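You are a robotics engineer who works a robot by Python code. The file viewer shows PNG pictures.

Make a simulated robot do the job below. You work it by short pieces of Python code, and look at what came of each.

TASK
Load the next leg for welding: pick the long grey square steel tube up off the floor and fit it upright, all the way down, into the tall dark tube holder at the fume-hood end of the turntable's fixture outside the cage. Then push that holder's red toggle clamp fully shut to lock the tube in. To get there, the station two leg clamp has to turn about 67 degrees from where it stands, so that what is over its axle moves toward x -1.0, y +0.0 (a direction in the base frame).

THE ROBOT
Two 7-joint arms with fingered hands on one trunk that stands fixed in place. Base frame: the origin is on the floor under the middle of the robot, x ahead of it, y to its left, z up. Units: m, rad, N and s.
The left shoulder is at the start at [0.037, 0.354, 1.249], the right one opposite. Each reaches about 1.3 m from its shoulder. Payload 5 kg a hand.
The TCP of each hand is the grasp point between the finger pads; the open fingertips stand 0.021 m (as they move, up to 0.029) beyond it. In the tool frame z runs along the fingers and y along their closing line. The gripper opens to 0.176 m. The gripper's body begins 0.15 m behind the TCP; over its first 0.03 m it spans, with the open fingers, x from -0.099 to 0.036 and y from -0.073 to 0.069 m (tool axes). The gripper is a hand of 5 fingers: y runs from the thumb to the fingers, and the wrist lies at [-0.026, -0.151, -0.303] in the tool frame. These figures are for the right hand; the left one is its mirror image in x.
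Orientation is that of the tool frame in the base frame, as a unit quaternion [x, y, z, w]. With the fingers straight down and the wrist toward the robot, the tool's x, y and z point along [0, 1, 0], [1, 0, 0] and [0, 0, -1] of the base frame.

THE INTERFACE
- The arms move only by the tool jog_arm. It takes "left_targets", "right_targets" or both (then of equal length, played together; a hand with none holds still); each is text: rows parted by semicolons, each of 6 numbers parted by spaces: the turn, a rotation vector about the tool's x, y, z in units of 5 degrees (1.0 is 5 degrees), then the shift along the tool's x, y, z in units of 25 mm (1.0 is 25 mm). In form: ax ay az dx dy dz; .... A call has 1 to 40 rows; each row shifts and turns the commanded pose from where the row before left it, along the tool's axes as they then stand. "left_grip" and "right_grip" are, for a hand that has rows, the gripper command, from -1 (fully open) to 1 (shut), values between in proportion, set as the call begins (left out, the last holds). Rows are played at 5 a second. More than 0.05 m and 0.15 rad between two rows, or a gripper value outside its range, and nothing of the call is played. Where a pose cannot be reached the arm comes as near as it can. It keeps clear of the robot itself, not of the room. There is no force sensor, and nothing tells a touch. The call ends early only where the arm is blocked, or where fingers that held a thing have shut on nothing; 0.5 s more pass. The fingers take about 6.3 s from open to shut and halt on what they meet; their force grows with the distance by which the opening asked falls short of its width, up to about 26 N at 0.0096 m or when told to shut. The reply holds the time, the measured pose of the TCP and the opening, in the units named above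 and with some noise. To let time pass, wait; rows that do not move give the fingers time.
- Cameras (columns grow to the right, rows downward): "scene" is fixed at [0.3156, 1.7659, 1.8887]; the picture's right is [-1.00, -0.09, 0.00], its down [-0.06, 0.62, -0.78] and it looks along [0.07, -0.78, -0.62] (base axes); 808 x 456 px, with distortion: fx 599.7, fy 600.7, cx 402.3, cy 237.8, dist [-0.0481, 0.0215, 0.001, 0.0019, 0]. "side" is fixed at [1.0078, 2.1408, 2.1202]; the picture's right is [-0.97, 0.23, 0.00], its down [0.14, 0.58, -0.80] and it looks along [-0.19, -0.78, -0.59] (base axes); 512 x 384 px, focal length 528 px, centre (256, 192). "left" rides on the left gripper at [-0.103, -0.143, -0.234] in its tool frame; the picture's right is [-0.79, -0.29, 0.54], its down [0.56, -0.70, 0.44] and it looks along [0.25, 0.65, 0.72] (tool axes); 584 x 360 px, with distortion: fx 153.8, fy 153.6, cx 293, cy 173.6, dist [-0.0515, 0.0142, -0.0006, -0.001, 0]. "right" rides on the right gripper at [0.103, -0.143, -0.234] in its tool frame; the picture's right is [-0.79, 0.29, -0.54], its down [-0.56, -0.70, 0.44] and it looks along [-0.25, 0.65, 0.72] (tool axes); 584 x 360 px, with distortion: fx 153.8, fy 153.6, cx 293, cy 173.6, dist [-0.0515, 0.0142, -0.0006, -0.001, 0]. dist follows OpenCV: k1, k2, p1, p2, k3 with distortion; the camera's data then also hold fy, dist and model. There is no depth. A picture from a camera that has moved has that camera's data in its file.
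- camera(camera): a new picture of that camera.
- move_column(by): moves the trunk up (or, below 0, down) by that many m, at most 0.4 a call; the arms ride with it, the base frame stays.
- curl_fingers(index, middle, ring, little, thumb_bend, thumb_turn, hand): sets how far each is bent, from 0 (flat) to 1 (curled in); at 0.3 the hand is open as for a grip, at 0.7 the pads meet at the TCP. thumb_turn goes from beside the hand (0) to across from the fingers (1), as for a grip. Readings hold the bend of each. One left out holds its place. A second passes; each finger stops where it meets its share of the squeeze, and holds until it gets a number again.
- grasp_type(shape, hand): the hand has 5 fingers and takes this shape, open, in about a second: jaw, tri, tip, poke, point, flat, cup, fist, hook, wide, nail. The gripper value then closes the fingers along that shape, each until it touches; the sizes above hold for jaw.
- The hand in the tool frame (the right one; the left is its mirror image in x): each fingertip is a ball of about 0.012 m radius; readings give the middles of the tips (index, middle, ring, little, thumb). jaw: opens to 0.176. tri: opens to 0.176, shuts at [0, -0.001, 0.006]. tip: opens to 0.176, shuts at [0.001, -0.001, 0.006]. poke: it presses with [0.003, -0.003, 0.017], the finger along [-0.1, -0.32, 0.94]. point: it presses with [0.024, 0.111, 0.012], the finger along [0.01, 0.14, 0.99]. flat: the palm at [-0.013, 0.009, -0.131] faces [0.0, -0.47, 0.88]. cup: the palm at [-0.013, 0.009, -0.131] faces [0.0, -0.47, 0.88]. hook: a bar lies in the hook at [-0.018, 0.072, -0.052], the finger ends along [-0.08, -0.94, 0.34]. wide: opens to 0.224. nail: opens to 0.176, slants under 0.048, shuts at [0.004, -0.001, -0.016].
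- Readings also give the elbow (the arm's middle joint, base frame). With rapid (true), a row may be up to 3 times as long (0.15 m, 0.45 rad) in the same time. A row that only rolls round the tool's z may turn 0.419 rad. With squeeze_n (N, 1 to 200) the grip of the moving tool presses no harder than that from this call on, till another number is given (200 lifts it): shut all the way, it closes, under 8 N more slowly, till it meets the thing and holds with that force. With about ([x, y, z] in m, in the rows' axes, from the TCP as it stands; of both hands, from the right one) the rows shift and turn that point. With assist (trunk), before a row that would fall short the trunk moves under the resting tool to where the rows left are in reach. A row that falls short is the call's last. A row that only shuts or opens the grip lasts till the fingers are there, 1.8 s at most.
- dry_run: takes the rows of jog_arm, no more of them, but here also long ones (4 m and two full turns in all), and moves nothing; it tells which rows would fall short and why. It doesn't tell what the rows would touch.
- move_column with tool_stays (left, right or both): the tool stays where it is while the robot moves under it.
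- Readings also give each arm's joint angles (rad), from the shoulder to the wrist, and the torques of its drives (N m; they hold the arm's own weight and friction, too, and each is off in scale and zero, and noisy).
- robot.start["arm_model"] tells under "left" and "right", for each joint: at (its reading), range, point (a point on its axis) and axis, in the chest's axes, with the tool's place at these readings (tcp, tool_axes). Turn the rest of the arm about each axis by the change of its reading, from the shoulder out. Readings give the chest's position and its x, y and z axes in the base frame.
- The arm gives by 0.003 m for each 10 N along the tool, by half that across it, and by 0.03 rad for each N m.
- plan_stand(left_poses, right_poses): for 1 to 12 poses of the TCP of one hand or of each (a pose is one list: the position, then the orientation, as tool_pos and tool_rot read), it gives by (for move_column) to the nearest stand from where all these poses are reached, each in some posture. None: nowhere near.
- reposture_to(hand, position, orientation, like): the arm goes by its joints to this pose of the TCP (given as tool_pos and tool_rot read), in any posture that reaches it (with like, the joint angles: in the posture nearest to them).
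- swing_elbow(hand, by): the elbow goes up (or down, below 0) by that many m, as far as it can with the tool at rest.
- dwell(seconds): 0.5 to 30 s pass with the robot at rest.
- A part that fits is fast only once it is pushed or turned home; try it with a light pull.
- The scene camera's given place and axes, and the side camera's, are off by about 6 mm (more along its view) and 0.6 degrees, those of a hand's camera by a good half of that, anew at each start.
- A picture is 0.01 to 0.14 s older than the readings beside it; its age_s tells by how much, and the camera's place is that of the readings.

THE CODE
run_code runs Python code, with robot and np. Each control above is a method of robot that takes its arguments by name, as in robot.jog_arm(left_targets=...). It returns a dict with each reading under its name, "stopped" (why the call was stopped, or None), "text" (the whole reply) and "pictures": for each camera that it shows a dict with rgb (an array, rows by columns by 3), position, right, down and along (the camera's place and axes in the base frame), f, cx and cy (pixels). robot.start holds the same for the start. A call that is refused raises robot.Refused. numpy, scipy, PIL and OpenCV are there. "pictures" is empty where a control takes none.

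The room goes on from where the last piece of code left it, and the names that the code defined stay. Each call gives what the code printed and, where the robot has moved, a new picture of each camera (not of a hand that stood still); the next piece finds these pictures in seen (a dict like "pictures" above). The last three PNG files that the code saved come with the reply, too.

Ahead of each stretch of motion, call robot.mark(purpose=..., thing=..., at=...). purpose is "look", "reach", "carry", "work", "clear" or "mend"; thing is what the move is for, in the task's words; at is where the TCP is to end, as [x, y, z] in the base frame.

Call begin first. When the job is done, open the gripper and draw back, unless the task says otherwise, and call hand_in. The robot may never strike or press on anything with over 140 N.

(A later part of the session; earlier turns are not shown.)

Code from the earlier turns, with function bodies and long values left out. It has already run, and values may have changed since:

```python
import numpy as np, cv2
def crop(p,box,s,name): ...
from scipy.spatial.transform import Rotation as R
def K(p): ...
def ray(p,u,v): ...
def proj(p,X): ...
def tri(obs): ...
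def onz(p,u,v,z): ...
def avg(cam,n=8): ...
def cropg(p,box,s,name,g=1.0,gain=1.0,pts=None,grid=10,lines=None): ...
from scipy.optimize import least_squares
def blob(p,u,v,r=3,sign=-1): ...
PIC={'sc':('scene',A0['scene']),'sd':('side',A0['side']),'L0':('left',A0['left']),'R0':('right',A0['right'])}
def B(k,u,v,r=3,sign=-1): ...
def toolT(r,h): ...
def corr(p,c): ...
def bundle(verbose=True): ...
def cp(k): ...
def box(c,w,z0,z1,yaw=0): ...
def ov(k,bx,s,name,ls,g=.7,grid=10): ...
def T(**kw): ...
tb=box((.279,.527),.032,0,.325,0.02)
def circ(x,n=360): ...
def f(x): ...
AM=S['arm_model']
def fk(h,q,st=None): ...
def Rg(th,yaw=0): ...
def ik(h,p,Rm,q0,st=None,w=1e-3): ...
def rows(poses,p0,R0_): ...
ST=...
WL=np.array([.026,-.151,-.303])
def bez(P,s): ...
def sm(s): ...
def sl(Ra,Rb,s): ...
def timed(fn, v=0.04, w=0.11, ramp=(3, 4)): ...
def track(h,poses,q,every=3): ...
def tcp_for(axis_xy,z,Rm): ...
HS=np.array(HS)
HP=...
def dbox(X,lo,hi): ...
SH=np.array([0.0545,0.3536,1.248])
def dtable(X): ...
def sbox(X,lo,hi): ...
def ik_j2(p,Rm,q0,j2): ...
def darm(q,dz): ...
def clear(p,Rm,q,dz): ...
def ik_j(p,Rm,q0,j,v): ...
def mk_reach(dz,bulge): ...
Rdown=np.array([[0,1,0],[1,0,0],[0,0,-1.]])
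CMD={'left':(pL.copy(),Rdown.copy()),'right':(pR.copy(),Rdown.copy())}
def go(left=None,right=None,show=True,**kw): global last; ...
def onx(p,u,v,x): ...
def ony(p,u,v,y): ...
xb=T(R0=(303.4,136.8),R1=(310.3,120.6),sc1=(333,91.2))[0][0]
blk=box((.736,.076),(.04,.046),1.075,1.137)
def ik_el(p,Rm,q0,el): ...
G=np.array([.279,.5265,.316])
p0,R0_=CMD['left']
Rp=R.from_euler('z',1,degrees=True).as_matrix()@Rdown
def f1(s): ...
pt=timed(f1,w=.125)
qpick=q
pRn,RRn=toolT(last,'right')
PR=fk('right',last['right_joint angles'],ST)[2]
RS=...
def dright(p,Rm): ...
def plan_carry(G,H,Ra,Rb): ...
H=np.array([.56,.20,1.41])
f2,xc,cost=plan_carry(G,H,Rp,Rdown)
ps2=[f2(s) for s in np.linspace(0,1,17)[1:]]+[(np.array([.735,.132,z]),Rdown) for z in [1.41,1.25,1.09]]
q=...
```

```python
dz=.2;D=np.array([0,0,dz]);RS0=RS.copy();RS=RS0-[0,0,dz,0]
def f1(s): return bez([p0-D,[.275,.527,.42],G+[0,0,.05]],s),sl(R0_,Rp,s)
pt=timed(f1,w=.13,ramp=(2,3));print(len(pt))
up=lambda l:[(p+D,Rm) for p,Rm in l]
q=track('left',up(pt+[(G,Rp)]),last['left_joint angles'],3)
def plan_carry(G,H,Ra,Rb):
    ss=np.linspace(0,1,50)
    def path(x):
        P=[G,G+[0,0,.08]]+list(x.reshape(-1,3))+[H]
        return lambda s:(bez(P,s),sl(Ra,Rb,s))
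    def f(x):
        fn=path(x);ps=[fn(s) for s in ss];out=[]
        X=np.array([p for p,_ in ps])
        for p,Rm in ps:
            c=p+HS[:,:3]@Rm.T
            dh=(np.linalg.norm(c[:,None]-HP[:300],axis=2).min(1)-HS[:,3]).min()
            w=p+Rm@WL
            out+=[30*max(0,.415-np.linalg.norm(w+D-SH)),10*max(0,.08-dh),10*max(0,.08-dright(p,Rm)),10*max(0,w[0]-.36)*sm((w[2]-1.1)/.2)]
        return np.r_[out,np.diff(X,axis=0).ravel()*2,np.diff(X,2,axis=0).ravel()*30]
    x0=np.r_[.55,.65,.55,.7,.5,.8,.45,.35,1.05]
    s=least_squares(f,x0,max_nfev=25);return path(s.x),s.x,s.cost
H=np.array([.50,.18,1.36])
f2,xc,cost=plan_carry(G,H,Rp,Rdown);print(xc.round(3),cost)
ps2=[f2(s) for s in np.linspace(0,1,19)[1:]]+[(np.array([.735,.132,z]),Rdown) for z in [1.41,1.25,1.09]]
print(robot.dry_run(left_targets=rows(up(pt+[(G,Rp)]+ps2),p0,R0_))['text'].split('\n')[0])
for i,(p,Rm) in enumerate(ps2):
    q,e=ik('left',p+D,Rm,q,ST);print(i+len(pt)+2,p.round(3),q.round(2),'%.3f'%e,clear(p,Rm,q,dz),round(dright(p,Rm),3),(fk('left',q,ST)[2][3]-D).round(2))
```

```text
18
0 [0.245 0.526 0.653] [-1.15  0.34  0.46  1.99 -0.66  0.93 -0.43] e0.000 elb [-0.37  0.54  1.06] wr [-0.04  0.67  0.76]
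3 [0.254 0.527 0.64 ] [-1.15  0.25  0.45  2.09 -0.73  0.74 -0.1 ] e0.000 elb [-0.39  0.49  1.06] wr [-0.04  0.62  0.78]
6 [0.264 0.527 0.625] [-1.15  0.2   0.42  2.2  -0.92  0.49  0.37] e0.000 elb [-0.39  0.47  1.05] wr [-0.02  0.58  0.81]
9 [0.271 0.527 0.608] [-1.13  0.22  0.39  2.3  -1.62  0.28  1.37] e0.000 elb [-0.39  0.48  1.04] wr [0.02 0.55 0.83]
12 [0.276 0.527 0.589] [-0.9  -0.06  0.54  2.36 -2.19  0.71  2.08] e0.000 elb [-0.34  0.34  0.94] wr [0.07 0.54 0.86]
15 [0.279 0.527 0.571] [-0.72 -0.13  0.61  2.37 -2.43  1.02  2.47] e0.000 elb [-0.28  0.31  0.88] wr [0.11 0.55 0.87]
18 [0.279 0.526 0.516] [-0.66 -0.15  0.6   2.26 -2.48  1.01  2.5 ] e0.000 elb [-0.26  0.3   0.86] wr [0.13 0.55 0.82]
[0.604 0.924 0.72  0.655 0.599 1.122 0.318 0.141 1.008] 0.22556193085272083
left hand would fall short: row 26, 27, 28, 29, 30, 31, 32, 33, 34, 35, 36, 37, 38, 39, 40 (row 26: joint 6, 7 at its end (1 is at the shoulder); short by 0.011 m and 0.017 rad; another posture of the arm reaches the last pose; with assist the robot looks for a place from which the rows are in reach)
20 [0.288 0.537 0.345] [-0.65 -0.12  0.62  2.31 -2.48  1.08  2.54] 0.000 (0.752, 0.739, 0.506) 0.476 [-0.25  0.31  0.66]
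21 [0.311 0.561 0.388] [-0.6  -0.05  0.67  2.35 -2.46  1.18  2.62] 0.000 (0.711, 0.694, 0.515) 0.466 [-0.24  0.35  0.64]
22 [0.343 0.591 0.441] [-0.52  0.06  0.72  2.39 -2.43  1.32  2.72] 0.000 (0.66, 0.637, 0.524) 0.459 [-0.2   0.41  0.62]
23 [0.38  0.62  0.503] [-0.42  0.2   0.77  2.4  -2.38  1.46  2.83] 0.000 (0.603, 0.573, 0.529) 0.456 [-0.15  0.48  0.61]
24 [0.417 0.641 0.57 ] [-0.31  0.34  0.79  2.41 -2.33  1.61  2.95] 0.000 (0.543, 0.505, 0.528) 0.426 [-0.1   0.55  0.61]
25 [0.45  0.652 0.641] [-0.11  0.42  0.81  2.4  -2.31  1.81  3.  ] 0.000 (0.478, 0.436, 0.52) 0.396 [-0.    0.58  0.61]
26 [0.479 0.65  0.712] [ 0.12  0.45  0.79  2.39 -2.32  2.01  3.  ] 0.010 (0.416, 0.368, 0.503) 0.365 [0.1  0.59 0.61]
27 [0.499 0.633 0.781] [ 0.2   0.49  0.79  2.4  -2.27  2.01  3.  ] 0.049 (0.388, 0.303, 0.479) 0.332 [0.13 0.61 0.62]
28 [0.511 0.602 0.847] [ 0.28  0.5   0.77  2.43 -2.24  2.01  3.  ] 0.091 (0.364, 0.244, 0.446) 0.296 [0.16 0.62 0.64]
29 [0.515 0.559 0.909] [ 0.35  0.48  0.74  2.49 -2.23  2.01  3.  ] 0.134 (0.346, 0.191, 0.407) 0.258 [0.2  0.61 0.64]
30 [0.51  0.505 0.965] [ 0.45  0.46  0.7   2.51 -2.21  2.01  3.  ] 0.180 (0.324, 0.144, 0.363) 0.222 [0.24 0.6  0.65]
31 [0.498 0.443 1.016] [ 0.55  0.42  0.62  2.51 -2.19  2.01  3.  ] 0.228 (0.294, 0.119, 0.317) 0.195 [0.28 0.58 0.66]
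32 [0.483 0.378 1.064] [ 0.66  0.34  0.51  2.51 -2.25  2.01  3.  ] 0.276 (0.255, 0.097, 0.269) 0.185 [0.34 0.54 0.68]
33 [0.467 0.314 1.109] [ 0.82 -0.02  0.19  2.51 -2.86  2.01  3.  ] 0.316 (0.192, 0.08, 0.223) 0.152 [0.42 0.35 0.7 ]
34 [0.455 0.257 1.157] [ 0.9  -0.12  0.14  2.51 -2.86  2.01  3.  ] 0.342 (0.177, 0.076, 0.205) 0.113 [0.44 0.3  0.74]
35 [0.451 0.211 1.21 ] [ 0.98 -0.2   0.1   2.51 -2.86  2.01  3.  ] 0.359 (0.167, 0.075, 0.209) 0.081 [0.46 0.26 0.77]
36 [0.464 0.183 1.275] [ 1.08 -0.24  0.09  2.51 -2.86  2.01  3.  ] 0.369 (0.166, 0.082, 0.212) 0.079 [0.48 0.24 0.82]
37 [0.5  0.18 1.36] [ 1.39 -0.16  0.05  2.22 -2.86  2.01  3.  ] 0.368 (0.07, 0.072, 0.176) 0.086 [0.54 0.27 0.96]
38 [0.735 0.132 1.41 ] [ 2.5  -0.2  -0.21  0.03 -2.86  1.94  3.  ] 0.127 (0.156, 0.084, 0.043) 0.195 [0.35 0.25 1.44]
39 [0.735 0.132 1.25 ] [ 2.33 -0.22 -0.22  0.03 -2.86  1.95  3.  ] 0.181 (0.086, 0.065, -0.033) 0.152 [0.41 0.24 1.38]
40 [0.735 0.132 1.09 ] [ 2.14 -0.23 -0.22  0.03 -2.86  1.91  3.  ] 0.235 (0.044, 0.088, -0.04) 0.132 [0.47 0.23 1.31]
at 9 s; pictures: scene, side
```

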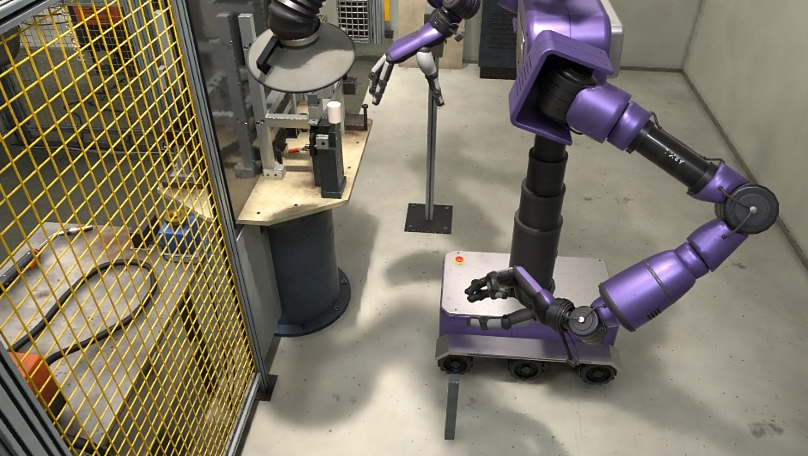

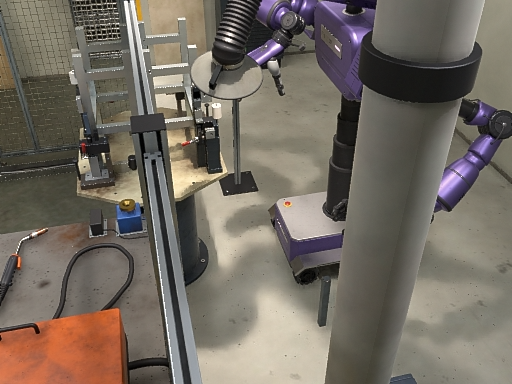

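```python
dz=.22;D=np.array([0,0,dz]);RS=RS0-[0,0,dz,0]
def f1(s): return bez([p0,[.30,.527,.52],G+[0,0,.06]],s),sl(R0_,Rp,s)
pt=timed(f1,w=.125)
M=np.array([.575,.49,.86])
def fa(s): return bez([G,G+[0,0,.2],[.53,.52,.62],M],s),sl(Rp,Rdown,s)
H=np.array([.50,.18,1.36])
def fb(s): return bez([M,[.52,.39,1.0],[.41,.22,1.17],H],s),Rdown
pa=[fa(s) for s in np.linspace(0,1,7)[1:]]
pb=[fb(s) for s in np.linspace(0,1,10)]+[(np.array([.735,.132,z]),Rdown) for z in [1.41,1.25,1.09]]
print(robot.dry_run(left_targets=rows(pt+[(G,Rp)]+pa+up(pb),p0,R0_))['text'].split('\n')[0])
q=track('left',pa,qpick,1)
for i,(p,Rm) in enumerate(pb):
    q,e=ik('left',p+D,Rm,q,ST);print(p.round(3),q.round(2),'%.3f'%e,clear(p,Rm,q,dz),round(dright(p,Rm),3),(fk('left',q,ST)[2][3]-D).round(2))
```

```text
every row is in reach
0 [0.298 0.526 0.409] [-0.79  0.58  0.03  2.01  0.11 -0.49  0.49] e0.000 elb [-0.24  0.63  0.95] wr [0.15 0.55 0.71]
1 [0.346 0.524 0.493] [-0.79  0.67  0.09  2.18  0.19 -0.67  0.52] e0.000 elb [-0.22  0.66  0.97] wr [0.19 0.55 0.8 ]
2 [0.41  0.52  0.573] [-0.69  0.77  0.12  2.29  0.3  -0.86  0.55] e0.000 elb [-0.17  0.7   0.96] wr [0.26 0.54 0.88]
3 [0.478 0.513 0.657] [-0.5   0.87  0.12  2.35  0.44 -1.06  0.59] e0.000 elb [-0.09  0.74  0.96] wr [0.33 0.54 0.96]
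4 [0.537 0.503 0.75 ] [-0.25  0.97  0.09  2.39  0.6  -1.26  0.64] e0.000 elb [-0.    0.77  0.97] wr [0.39 0.53 1.05]
5 [0.575 0.49  0.86 ] [ 0.06  1.05  0.04  2.41  0.79 -1.47  0.69] e0.000 elb [0.09 0.79 1.  ] wr [0.42 0.52 1.16]
[0.575 0.49  0.86 ] [ 0.69  1.11 -0.04  2.38  1.18 -1.85  0.76] 0.000 (0.194, 0.155, 0.317) 0.202 [0.21 0.8  0.86]
[0.555 0.454 0.908] [ 0.93  1.04 -0.15  2.41  1.25 -2.    0.87] 0.000 (0.158, 0.135, 0.297) 0.173 [0.27 0.78 0.88]
[0.533 0.415 0.958] [ 1.25  1.07 -0.4   2.41  1.41 -2.01  1.04] 0.000 (0.139, 0.119, 0.275) 0.155 [0.3  0.78 0.96]
[0.511 0.374 1.01 ] [ 1.6   1.05 -0.65  2.39  1.55 -2.01  1.19] 0.000 (0.143, 0.11, 0.251) 0.157 [0.33 0.77 1.04]
[0.491 0.333 1.064] [ 1.88  0.97 -0.83  2.34  1.67 -2.01  1.3 ] 0.000 (0.141, 0.093, 0.226) 0.171 [0.34 0.75 1.12]
[0.476 0.293 1.119] [ 2.09  0.88 -0.95  2.25  1.77 -2.01  1.38] 0.000 (0.152, 0.073, 0.2) 0.151 [0.35 0.72 1.19]
[0.467 0.256 1.177] [ 2.25  0.78 -1.04  2.14  1.82 -2.01  1.4 ] 0.000 (0.165, 0.055, 0.193) 0.121 [0.35 0.68 1.25]
[0.467 0.224 1.236] [ 2.37  0.7  -1.11  1.99  1.85 -2.01  1.38] 0.000 (0.181, 0.05, 0.193) 0.1 [0.35 0.65 1.31]
[0.477 0.198 1.297] [ 2.47  0.61 -1.17  1.82  1.86 -2.01  1.3 ] 0.000 (0.192, 0.061, 0.202) 0.096 [0.33 0.61 1.35]
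[0.5  0.18 1.36] [ 2.55  0.53 -1.24  1.62  1.84 -2.01  1.19] 0.000 (0.204, 0.072, 0.176) 0.087 [0.32 0.58 1.39]
[0.735 0.132 1.41 ] [ 2.49  0.23 -1.41  0.95  1.61 -1.85  0.74] 0.000 (0.112, 0.084, 0.043) 0.205 [0.38 0.43 1.4 ]
[0.735 0.132 1.25 ] [ 2.34  0.43 -1.43  1.44  1.59 -1.73  1.02] 0.000 (0.049, 0.065, -0.033) 0.162 [0.41 0.53 1.33]
[0.735 0.132 1.09 ] [ 2.2   0.53 -1.5   1.75  1.49 -1.61  1.21] 0.000 (0.001, 0.088, -0.04) 0.132 [0.44 0.58 1.26]
at 9 s; pictures: scene, side
```

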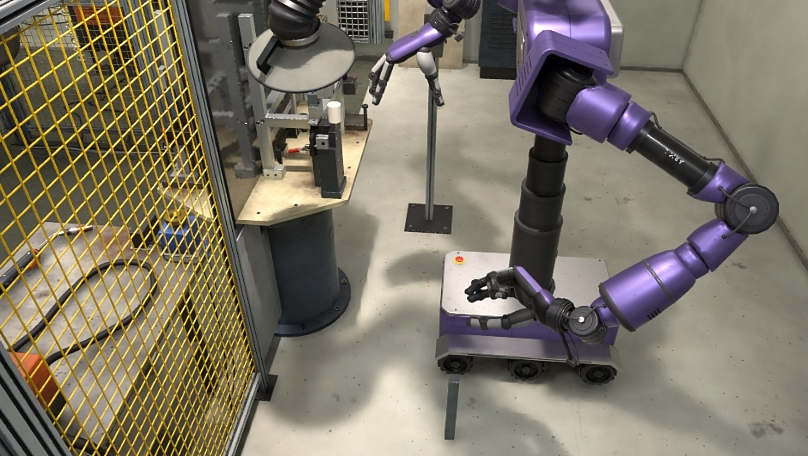

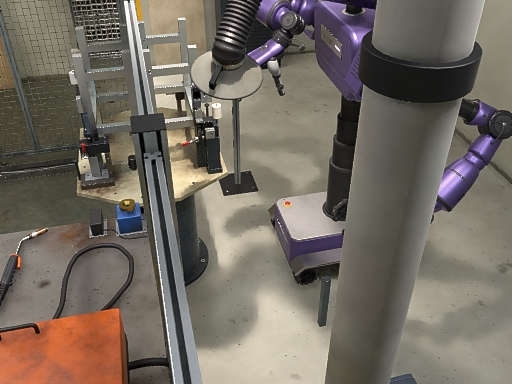

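```python
robot.mark(purpose='reach',thing='long grey square steel tube',at=[float(v) for v in G])
r=robot.grasp_type(shape='tip',hand='left');print(r['left_fingertips'],r['left_bend'])
def f1(s): return bez([p0,[.30,.527,.52],G+[0,0,.045]],s),sl(R0_,Rp,s)
pt=timed(f1,w=.125)
r=go(pt,left_grip=0.25)
```

```text
[[-0.0004, 0.0994, 0.0052], [0.0161, -0.0065, -0.0795], [0.044, -0.0119, -0.0974], [0.0635, -0.0137, -0.1076], [-0.0001, -0.1007, 0.0048]] [0.3, 0.92, 0.95, 0.96, 0.33, 0.97]
left err mm [-2.5  2.1 -1.3] deg [0.16 0.   0.38]
stopped None
t: 14.3
left_tool_pos: [0.2765, 0.5286, 0.3597]
left_tool_rot: [0.699, 0.716, 0.001, -0.001]
left_grip_width: 0.0632
left_shape: tip
left_bend: [0.54, 0.93, 0.95, 0.96, 0.55, 1.0]
left_fingertips: [[0.0003, 0.0454, 0.0071], [0.015, -0.0067, -0.0819], [0.044, -0.0119, -0.0974], [0.063, -0.0139, -0.1091], [-0.0004, -0.0471, 0.0052]]
left_joint angles: [-0.766, 0.518, 0.01, 1.894, 0.096, -0.401, 0.443]
left_joint torques: [-3.63, 17.22, 11.75, 25.09, -1.13, 4.71, -0.07]
left_elbow: [-0.2617, 0.6024, 0.9326]
left joints allow a turn about the tool's z of: [0.873, -0.873]
trunk travel left (down, up): [-0.408, 0.393]
chest position: [0.0342, -0.0011, 1.2485]
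chest axes: [[0.9968, 0.0001, -0.0802], [-0.0001, 1.0, 0.0], [0.0802, 0.0, 0.9968]]
at 14 s; pictures: scene, left, side
```

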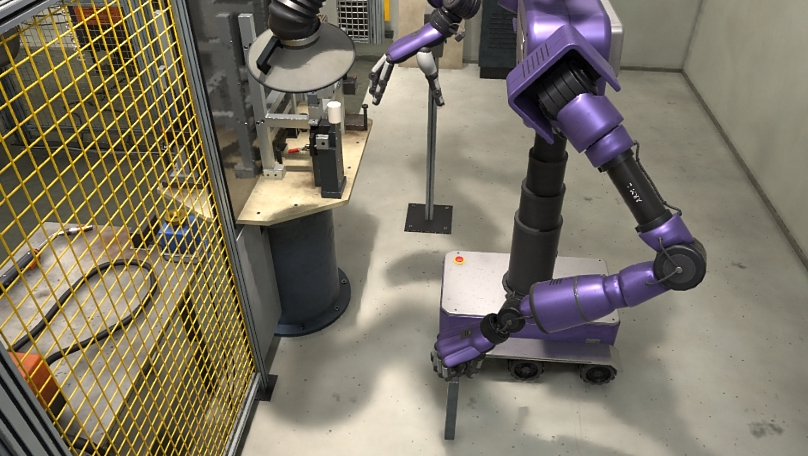

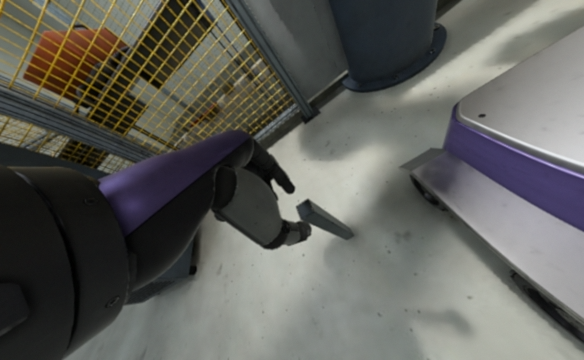

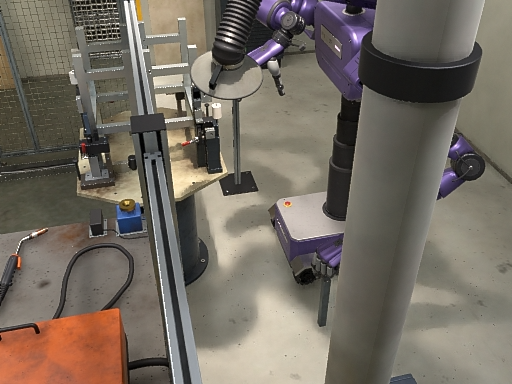

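```python
PIC['sc2']=('scene',avg('scene'));PIC['L2']=('left',avg('left'));PIC['sd2']=('side',avg('side'))
def tipcirc(k,r,idx=(0,4),rad=.012):
    p,Rm=toolT(r,'left');pc=cp(k);a=np.linspace(0,6.29,30);out=[]
    for i in idx:
        c=p+Rm@np.array(r['left_fingertips'][i]);d=c-pc['position'];d/=np.linalg.norm(d)
        u=np.cross(d,pc['down']);u/=np.linalg.norm(u);v=np.cross(d,u)
        out.append(c+rad*(np.outer(np.cos(a),u)+np.outer(np.sin(a),v)))
    return out
ov('L2',(260,160,365,255),10,'a.png',tb+tipcirc('L2',last),g=.6)
ov('sc2',(425,345,485,405),14,'b.png',tb+tipcirc('sc2',last),g=.6)
cropg(cp('L2'),(260,160,365,255),10,'c.png',g=.6)
r2=last
```

```text
at 14 s; pictures: a.png, b.png, c.png
```

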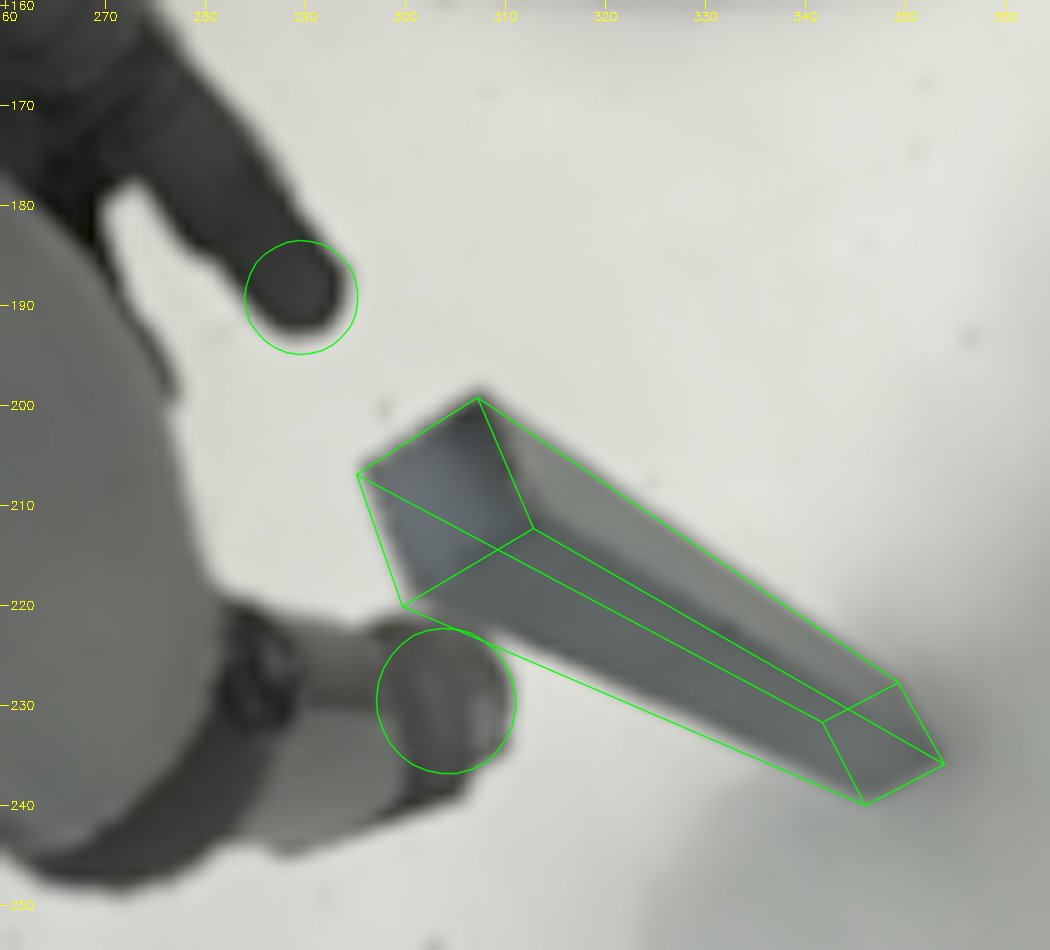

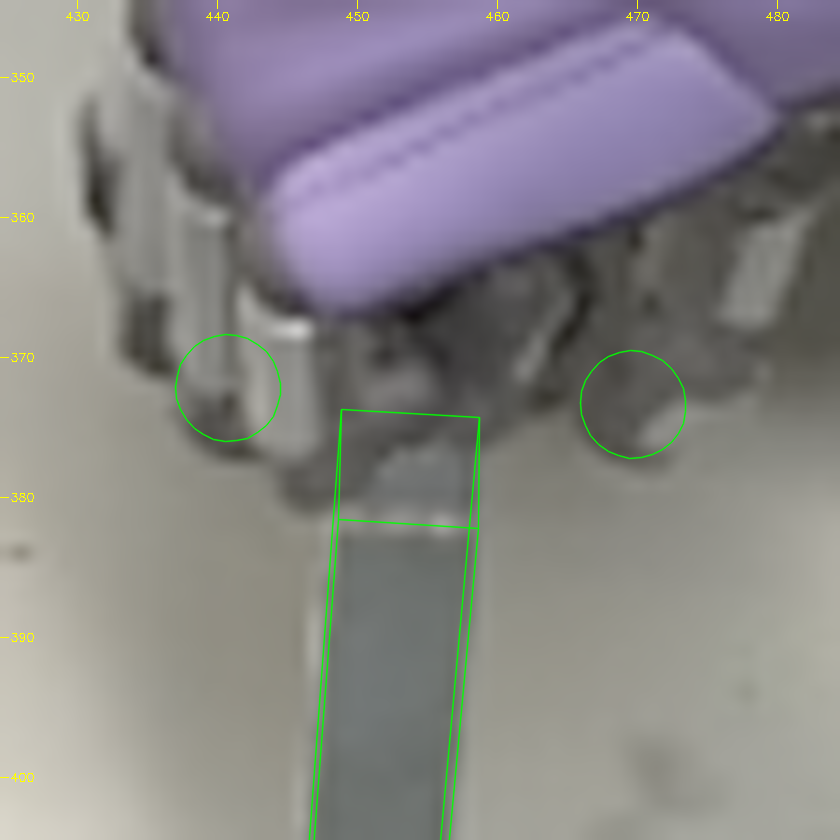

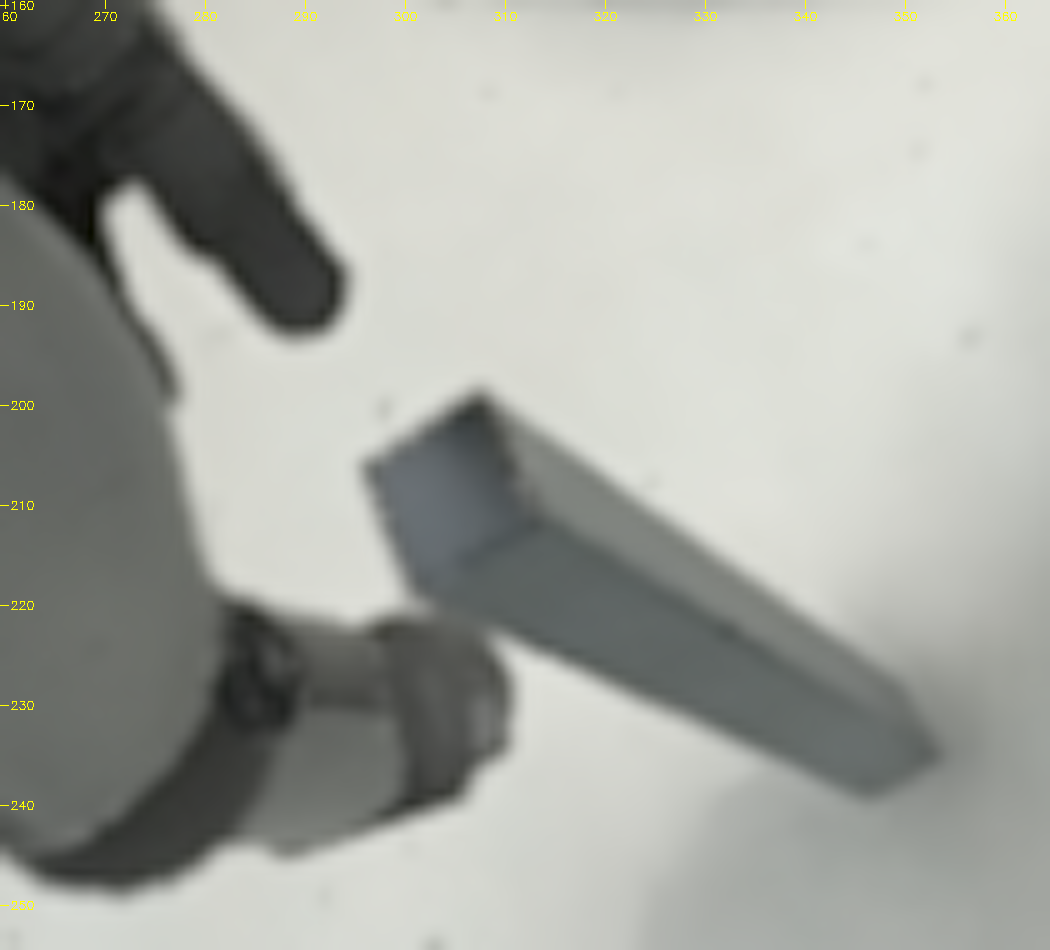

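```python
def line(p1,R1=None,v=.03,w=.1,ramp=(2,3),h='left'):
    a,Ra=CMD[h];R1=Ra if R1 is None else R1
    return timed(lambda s:(a+(np.array(p1)-a)*s,sl(Ra,R1,s)),v=v,w=w,ramp=ramp)
Gc=np.array([.2795,.527,.315])+[.0022,-.0018,.001]
r=go(line(Gc,v=.018,ramp=(1,2)),left_grip=0.4,show=False);print(r['left_tool_pos'],r['left_grip_width'],r['left_joint torques'])
r=go([CMD['left']],left_grip=1.0)
```

```text
left err mm [-1.7  1.   0. ] deg [0.08 0.08 0.21]
stopped None
[0.28, 0.5262, 0.316] 0.0529 [-3.72, 17.58, 10.81, 24.13, -0.98, 4.67, -0.02]
left err mm [-1.7  0.9 -0.4] deg [0.16 0.   0.3 ]
stopped None
t: 17.3
left_tool_pos: [0.28, 0.5261, 0.3156]
left_tool_rot: [0.699, 0.715, 0.001, -0.001]
left_grip_width: 0.0319
left_shape: tip
left_bend: [0.64, 0.97, 0.98, 1.0, 0.62, 1.0]
left_fingertips: [[-0.0008, 0.025, 0.0074], [0.0148, -0.0071, -0.0933], [0.0428, -0.0117, -0.1061], [0.0628, -0.0132, -0.116], [0.0005, -0.0294, 0.0037]]
left_joint angles: [-0.7, 0.489, -0.026, 1.778, 0.082, -0.346, 0.426]
left_joint torques: [-2.29, 18.57, 10.9, 24.96, -0.94, 4.84, 0.12]
left_elbow: [-0.243, 0.588, 0.9034]
left joints allow a turn about the tool's z of: [5.061, -0.873]
trunk travel left (down, up): [-0.408, 0.393]
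chest position: [0.0343, -0.0009, 1.2484]
chest axes: [[0.9968, 0.0001, -0.0802], [-0.0001, 1.0, -0.0001], [0.0802, 0.0001, 0.9968]]
at 17 s; pictures: scene, left, side
```

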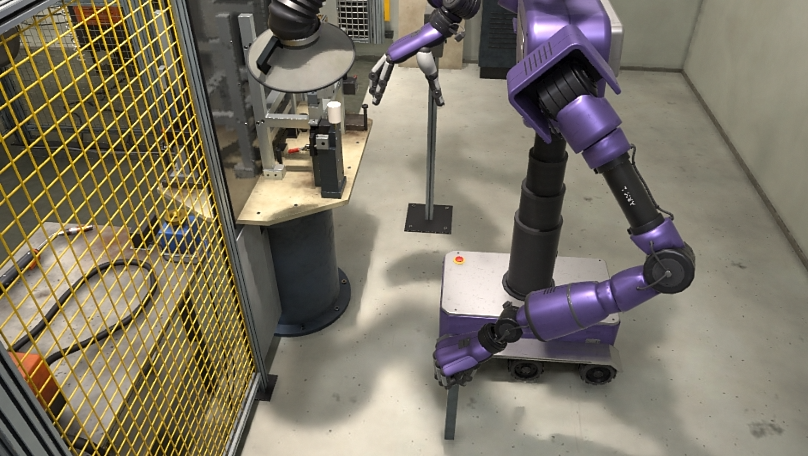

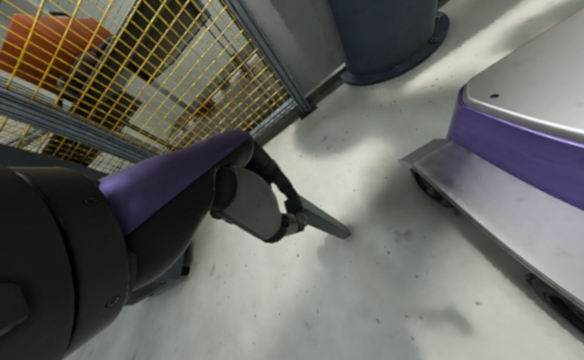

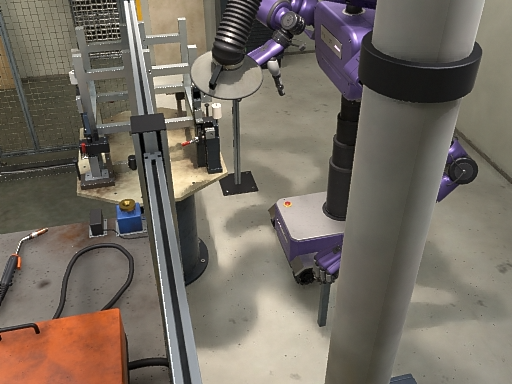

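```python
PIC['L3']=('left',avg('left'));r3=last
robot.mark(purpose='carry',thing='long grey square steel tube',at=[.735,.132,1.10])
r=go([(Gc+[0,0,z],Rp) for z in [.003,.009,.018]])
PIC['L4']=('left',avg('left'));PIC['sc4']=('scene',avg('scene'));PIC['sd4']=('side',avg('side'));r4=last
tb4=box((.279,.527),.032,.017,.342,0.02)
ov('L3',(260,160,365,255),8,'a.png',tb,g=.6);ov('L4',(260,160,365,255),8,'b.png',tb4,g=.6);ov('sc4',(425,355,485,450),9,'c.png',tb4,g=.6)
```

```text
left err mm [-2.4  2.3 -0.5] deg [0.16 0.   0.3 ]
stopped None
t: 18.6
left_tool_pos: [0.2793, 0.5275, 0.3335]
left_tool_rot: [0.699, 0.715, 0.001, -0.001]
left_grip_width: 0.0312
left_shape: tip
left_bend: [0.63, 1.0, 1.0, 1.0, 0.62, 1.0]
left_fingertips: [[-0.0012, 0.0271, 0.0068], [0.0139, -0.0045, -0.102], [0.0427, -0.0073, -0.1144], [0.0649, -0.0096, -0.1225], [0.0001, -0.0285, 0.0041]]
left_joint angles: [-0.726, 0.497, -0.012, 1.827, 0.087, -0.37, 0.429]
left_joint torques: [-1.18, 18.97, 13.4, 27.82, -1.07, 6.12, 0.12]
left_elbow: [-0.2508, 0.5911, 0.9151]
left joints allow a turn about the tool's z of: [0.873, -0.873]
trunk travel left (down, up): [-0.408, 0.393]
chest position: [0.0344, -0.0007, 1.2484]
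chest axes: [[0.9968, 0.0001, -0.0803], [-0.0001, 1.0, -0.0004], [0.0803, 0.0004, 0.9968]]
at 19 s; pictures: scene, left, side, a.png, b.png, c.png
```

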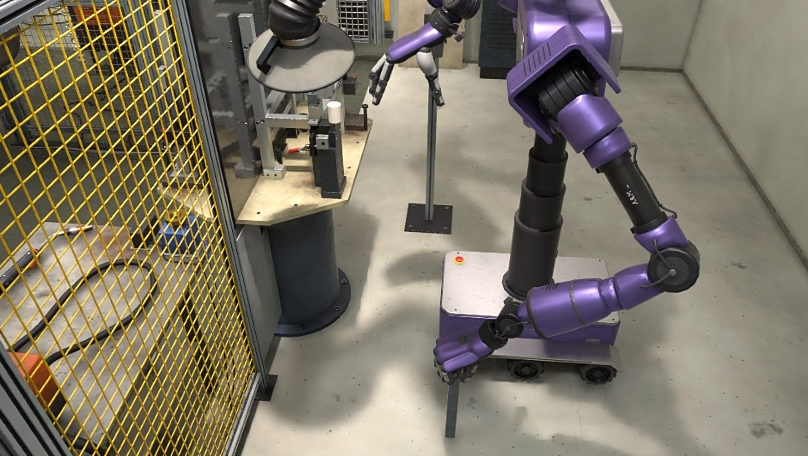

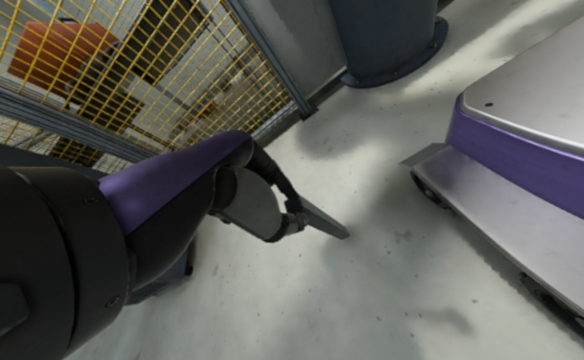

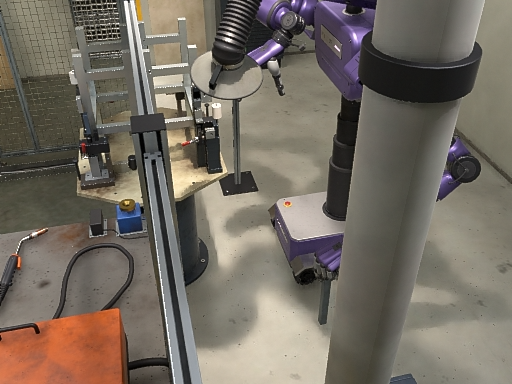

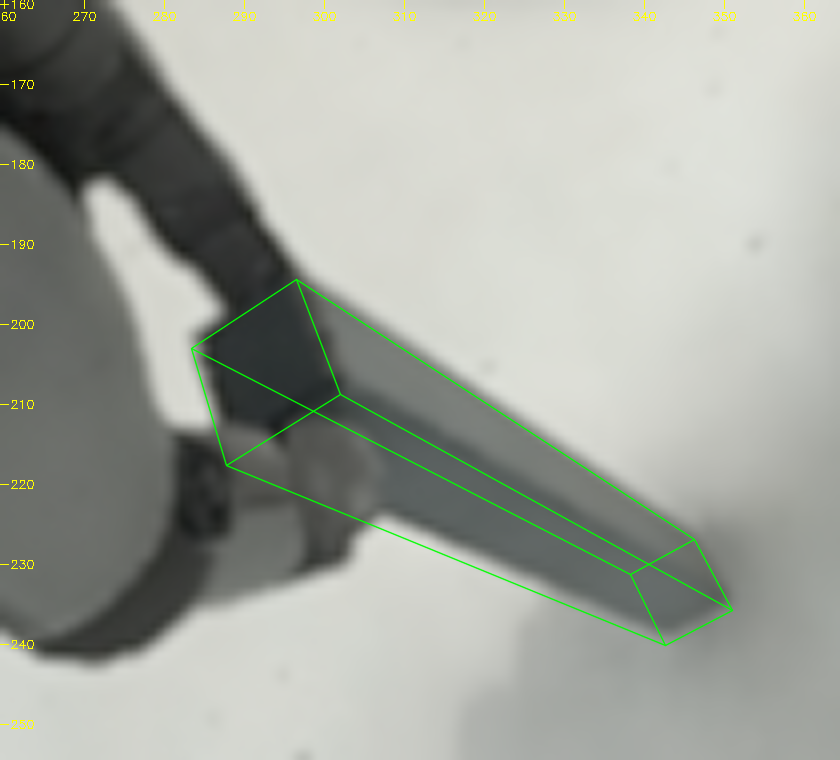

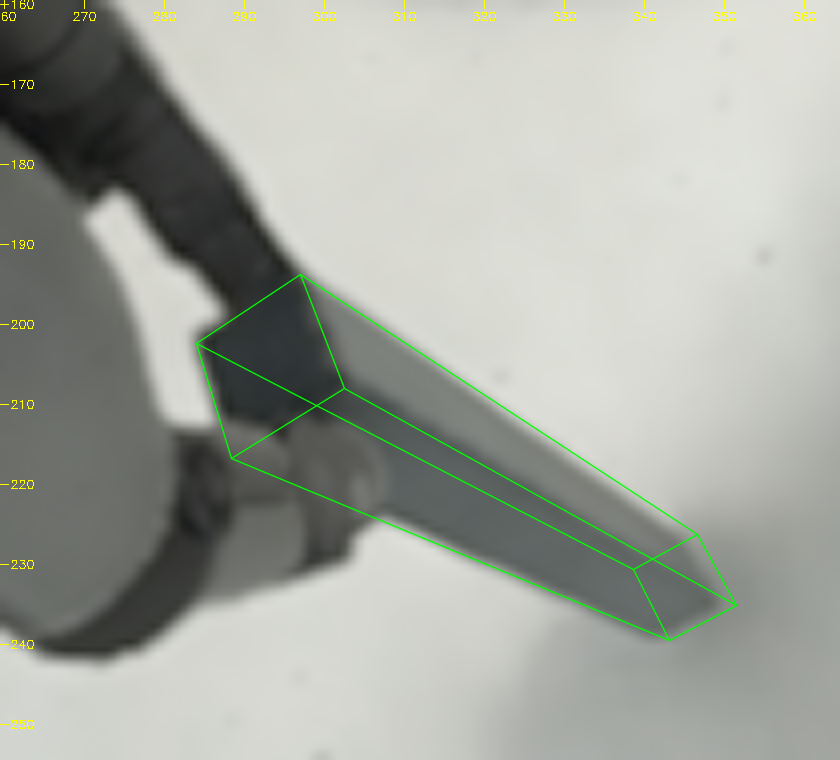

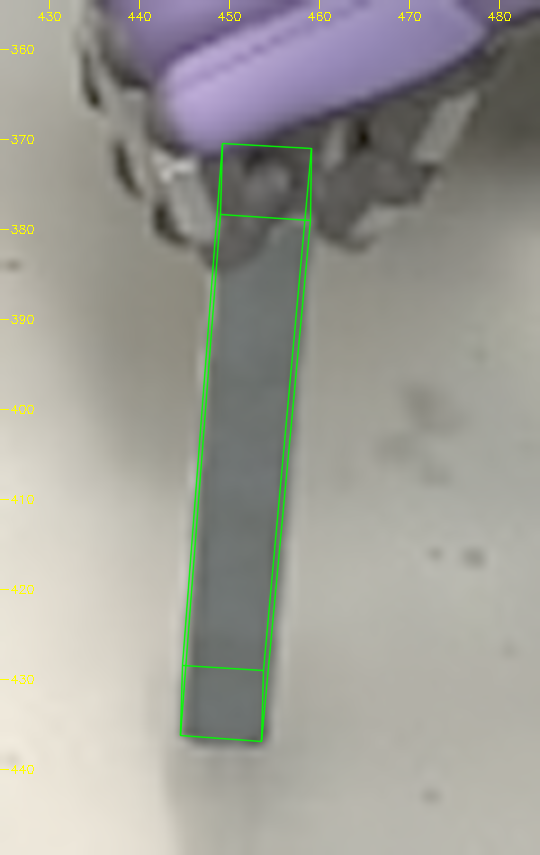

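```python
r=robot.dwell(seconds=1.0);print(r['left_fingertips'],r['left_grip_width']);last=r
PIC['L5']=('left',avg('left'));PIC['sc5']=('scene',avg('scene'))
for k in ['sc4','sc5']: print(k,PIC[k][1]['rgbf'][433:441,447:453].mean((1,2)).round(0))
for k in ['L3','L4','L5']: print(k,PIC[k][1]['rgbf'][204:209,281:289].mean((0,2)).round(0))
pc0=CMD['left'][0]
def fa(s): return bez([pc0,pc0+[0,0,.18],[.53,.52,.62],M],s),sl(Rp,Rdown,s)
pa=timed(fa,v=.035,ramp=(5,6));print(len(pa))
print(robot.dry_run(left_targets=rows(pa+up(pb),*CMD['left']))['text'].split('\n')[0])
```

```text
[[-0.0012, 0.0271, 0.0068], [0.0139, -0.0045, -0.102], [0.0427, -0.0073, -0.1144], [0.0649, -0.0096, -0.1225], [0.0001, -0.0285, 0.0041]] 0.0312
sc4 [ 66.  65.  65.  62.  69. 113. 112. 116.]
sc5 [ 65.  65.  64.  59. 107. 108. 112. 115.]
L3 [187. 188. 181. 143.  80.  31.  16.  16.]
L4 [187. 188. 184. 152.  88.  35.  19.  18.]
L5 [190. 191. 186. 150.  85.  34.  18.  19.]
24
every row is in reach
at 20 s; pictures: scene, side
```

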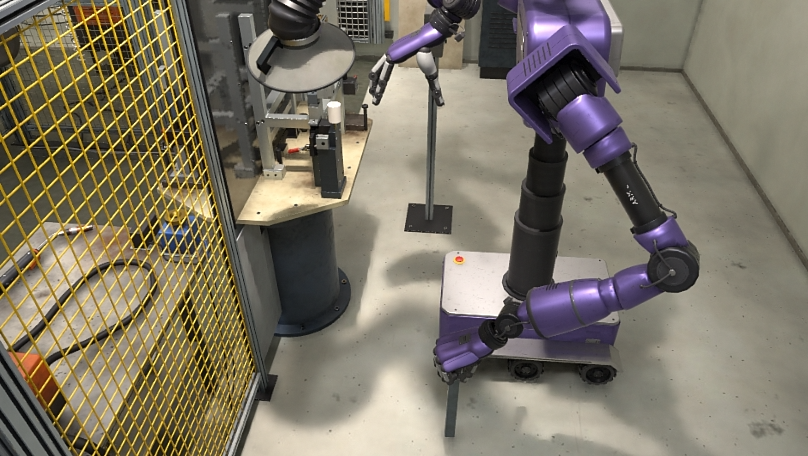

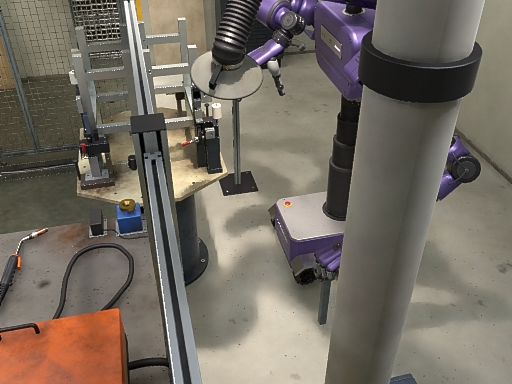

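```python
r=go(pa)
```

```text
left err mm [ 0.3  2.  -3. ] deg [0.   0.   0.32]
stopped None
t: 24.8
left_tool_pos: [0.5753, 0.492, 0.857]
left_tool_rot: [0.705, 0.709, 0.0, 0.0]
left_grip_width: 0.0309
left_shape: tip
left_bend: [0.63, 1.0, 1.0, 1.0, 0.62, 1.0]
left_fingertips: [[-0.0012, 0.0271, 0.0068], [0.0139, -0.0045, -0.102], [0.0442, -0.0081, -0.1137], [0.0649, -0.0096, -0.1225], [0.0005, -0.0295, 0.004]]
left_joint angles: [0.059, 1.025, 0.047, 2.412, 0.777, -1.485, 0.677]
left_joint torques: [35.29, 34.05, 27.58, 13.84, -4.1, 5.17, 0.19]
left_elbow: [0.0701, 0.784, 0.9903]
left joints allow a turn about the tool's z of: [4.014, -0.698]
trunk travel left (down, up): [-0.408, 0.393]
chest position: [0.0347, 0.0011, 1.249]
chest axes: [[0.9967, 0.0, -0.0808], [0.0, 1.0, -0.0003], [0.0808, 0.0003, 0.9967]]
at 25 s; pictures: scene, left, side
```

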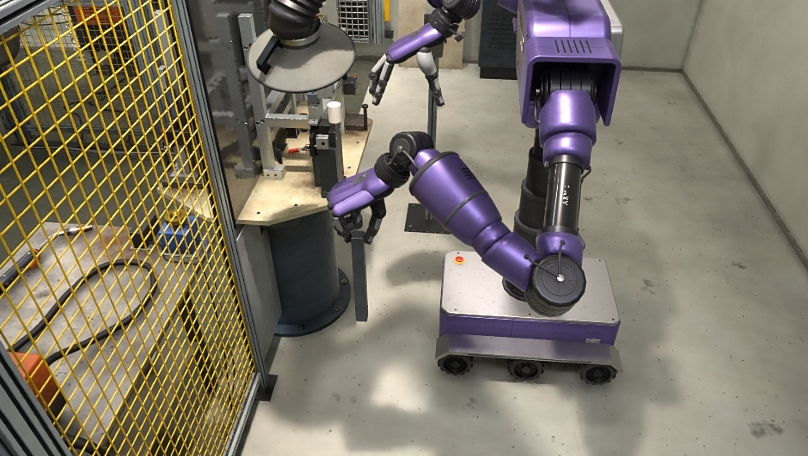

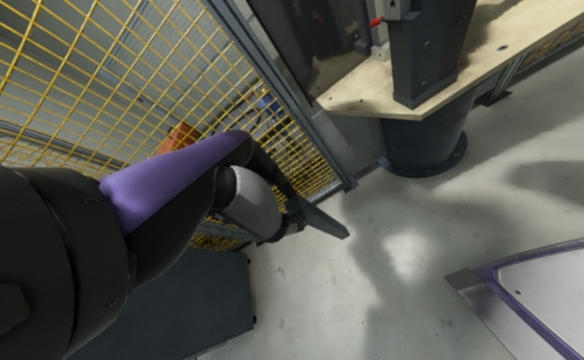

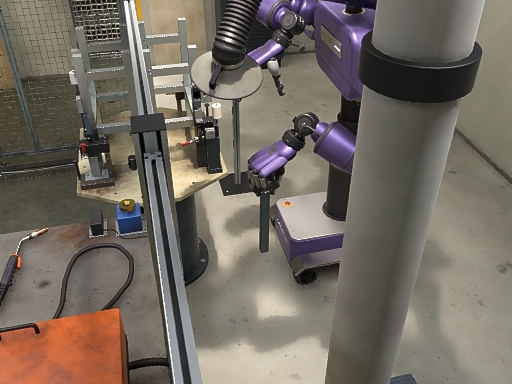

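```python
PIC['L6']=('left',avg('left'));r6=last
r=robot.move_column(by=-0.2,tool_stays='left');last=r;print(r['text'])
cropg(cp('L6'),(340,0,480,115),8,'a.png',g=.6)
```

```text
t: 28.4
left_tool_pos: [0.5745, 0.4919, 0.8587]
left_tool_rot: [0.705, 0.709, 0.0, 0.0]
left_grip_width: 0.0309
left_shape: tip
left_bend: [0.63, 1.0, 1.0, 1.0, 0.62, 1.0]
left_fingertips: [[-0.0012, 0.0271, 0.0068], [0.0139, -0.0045, -0.102], [0.0442, -0.0081, -0.1137], [0.0649, -0.0096, -0.1225], [0.0005, -0.0295, 0.004]]
left_joint angles: [0.667, 1.157, 0.094, 2.464, 1.208, -1.803, 0.791]
left_joint torques: [36.32, 31.68, 24.27, -2.7, -4.85, 4.75, 0.23]
left_elbow: [0.1925, 0.8152, 0.8858]
right_tool_pos: [0.4795, 0.0298, 0.8528]
right_tool_rot: [0.707, 0.707, 0.0, 0.0]
right_grip_width: 0.1755
right_shape: jaw
right_bend: [0.3, 0.3, 0.3, 0.3, 0.3, 0.97]
right_fingertips: [[0.0113, 0.0996, 0.0056], [-0.0192, 0.0992, 0.0066], [-0.0478, 0.1008, -0.0003], [-0.0752, 0.0982, -0.0322], [0.0001, -0.1006, 0.0042]]
right_joint angles: [2.089, 0.145, -1.473, 2.339, -1.805, 1.847, -0.998]
right_joint torques: [46.88, 4.99, 34.46, -9.9, -5.33, 2.12, -0.1]
right_elbow: [0.5532, -0.3935, 1.1944]
trunk travel left (down, up): [-0.208, 0.593]
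chest position: [0.0695, -0.0001, 1.0488]
chest axes: [[0.9729, 0.0, -0.2311], [0.0, 1.0, -0.0002], [0.2311, 0.0002, 0.9729]]
at 28 s; pictures: scene, right, side, a.png
```

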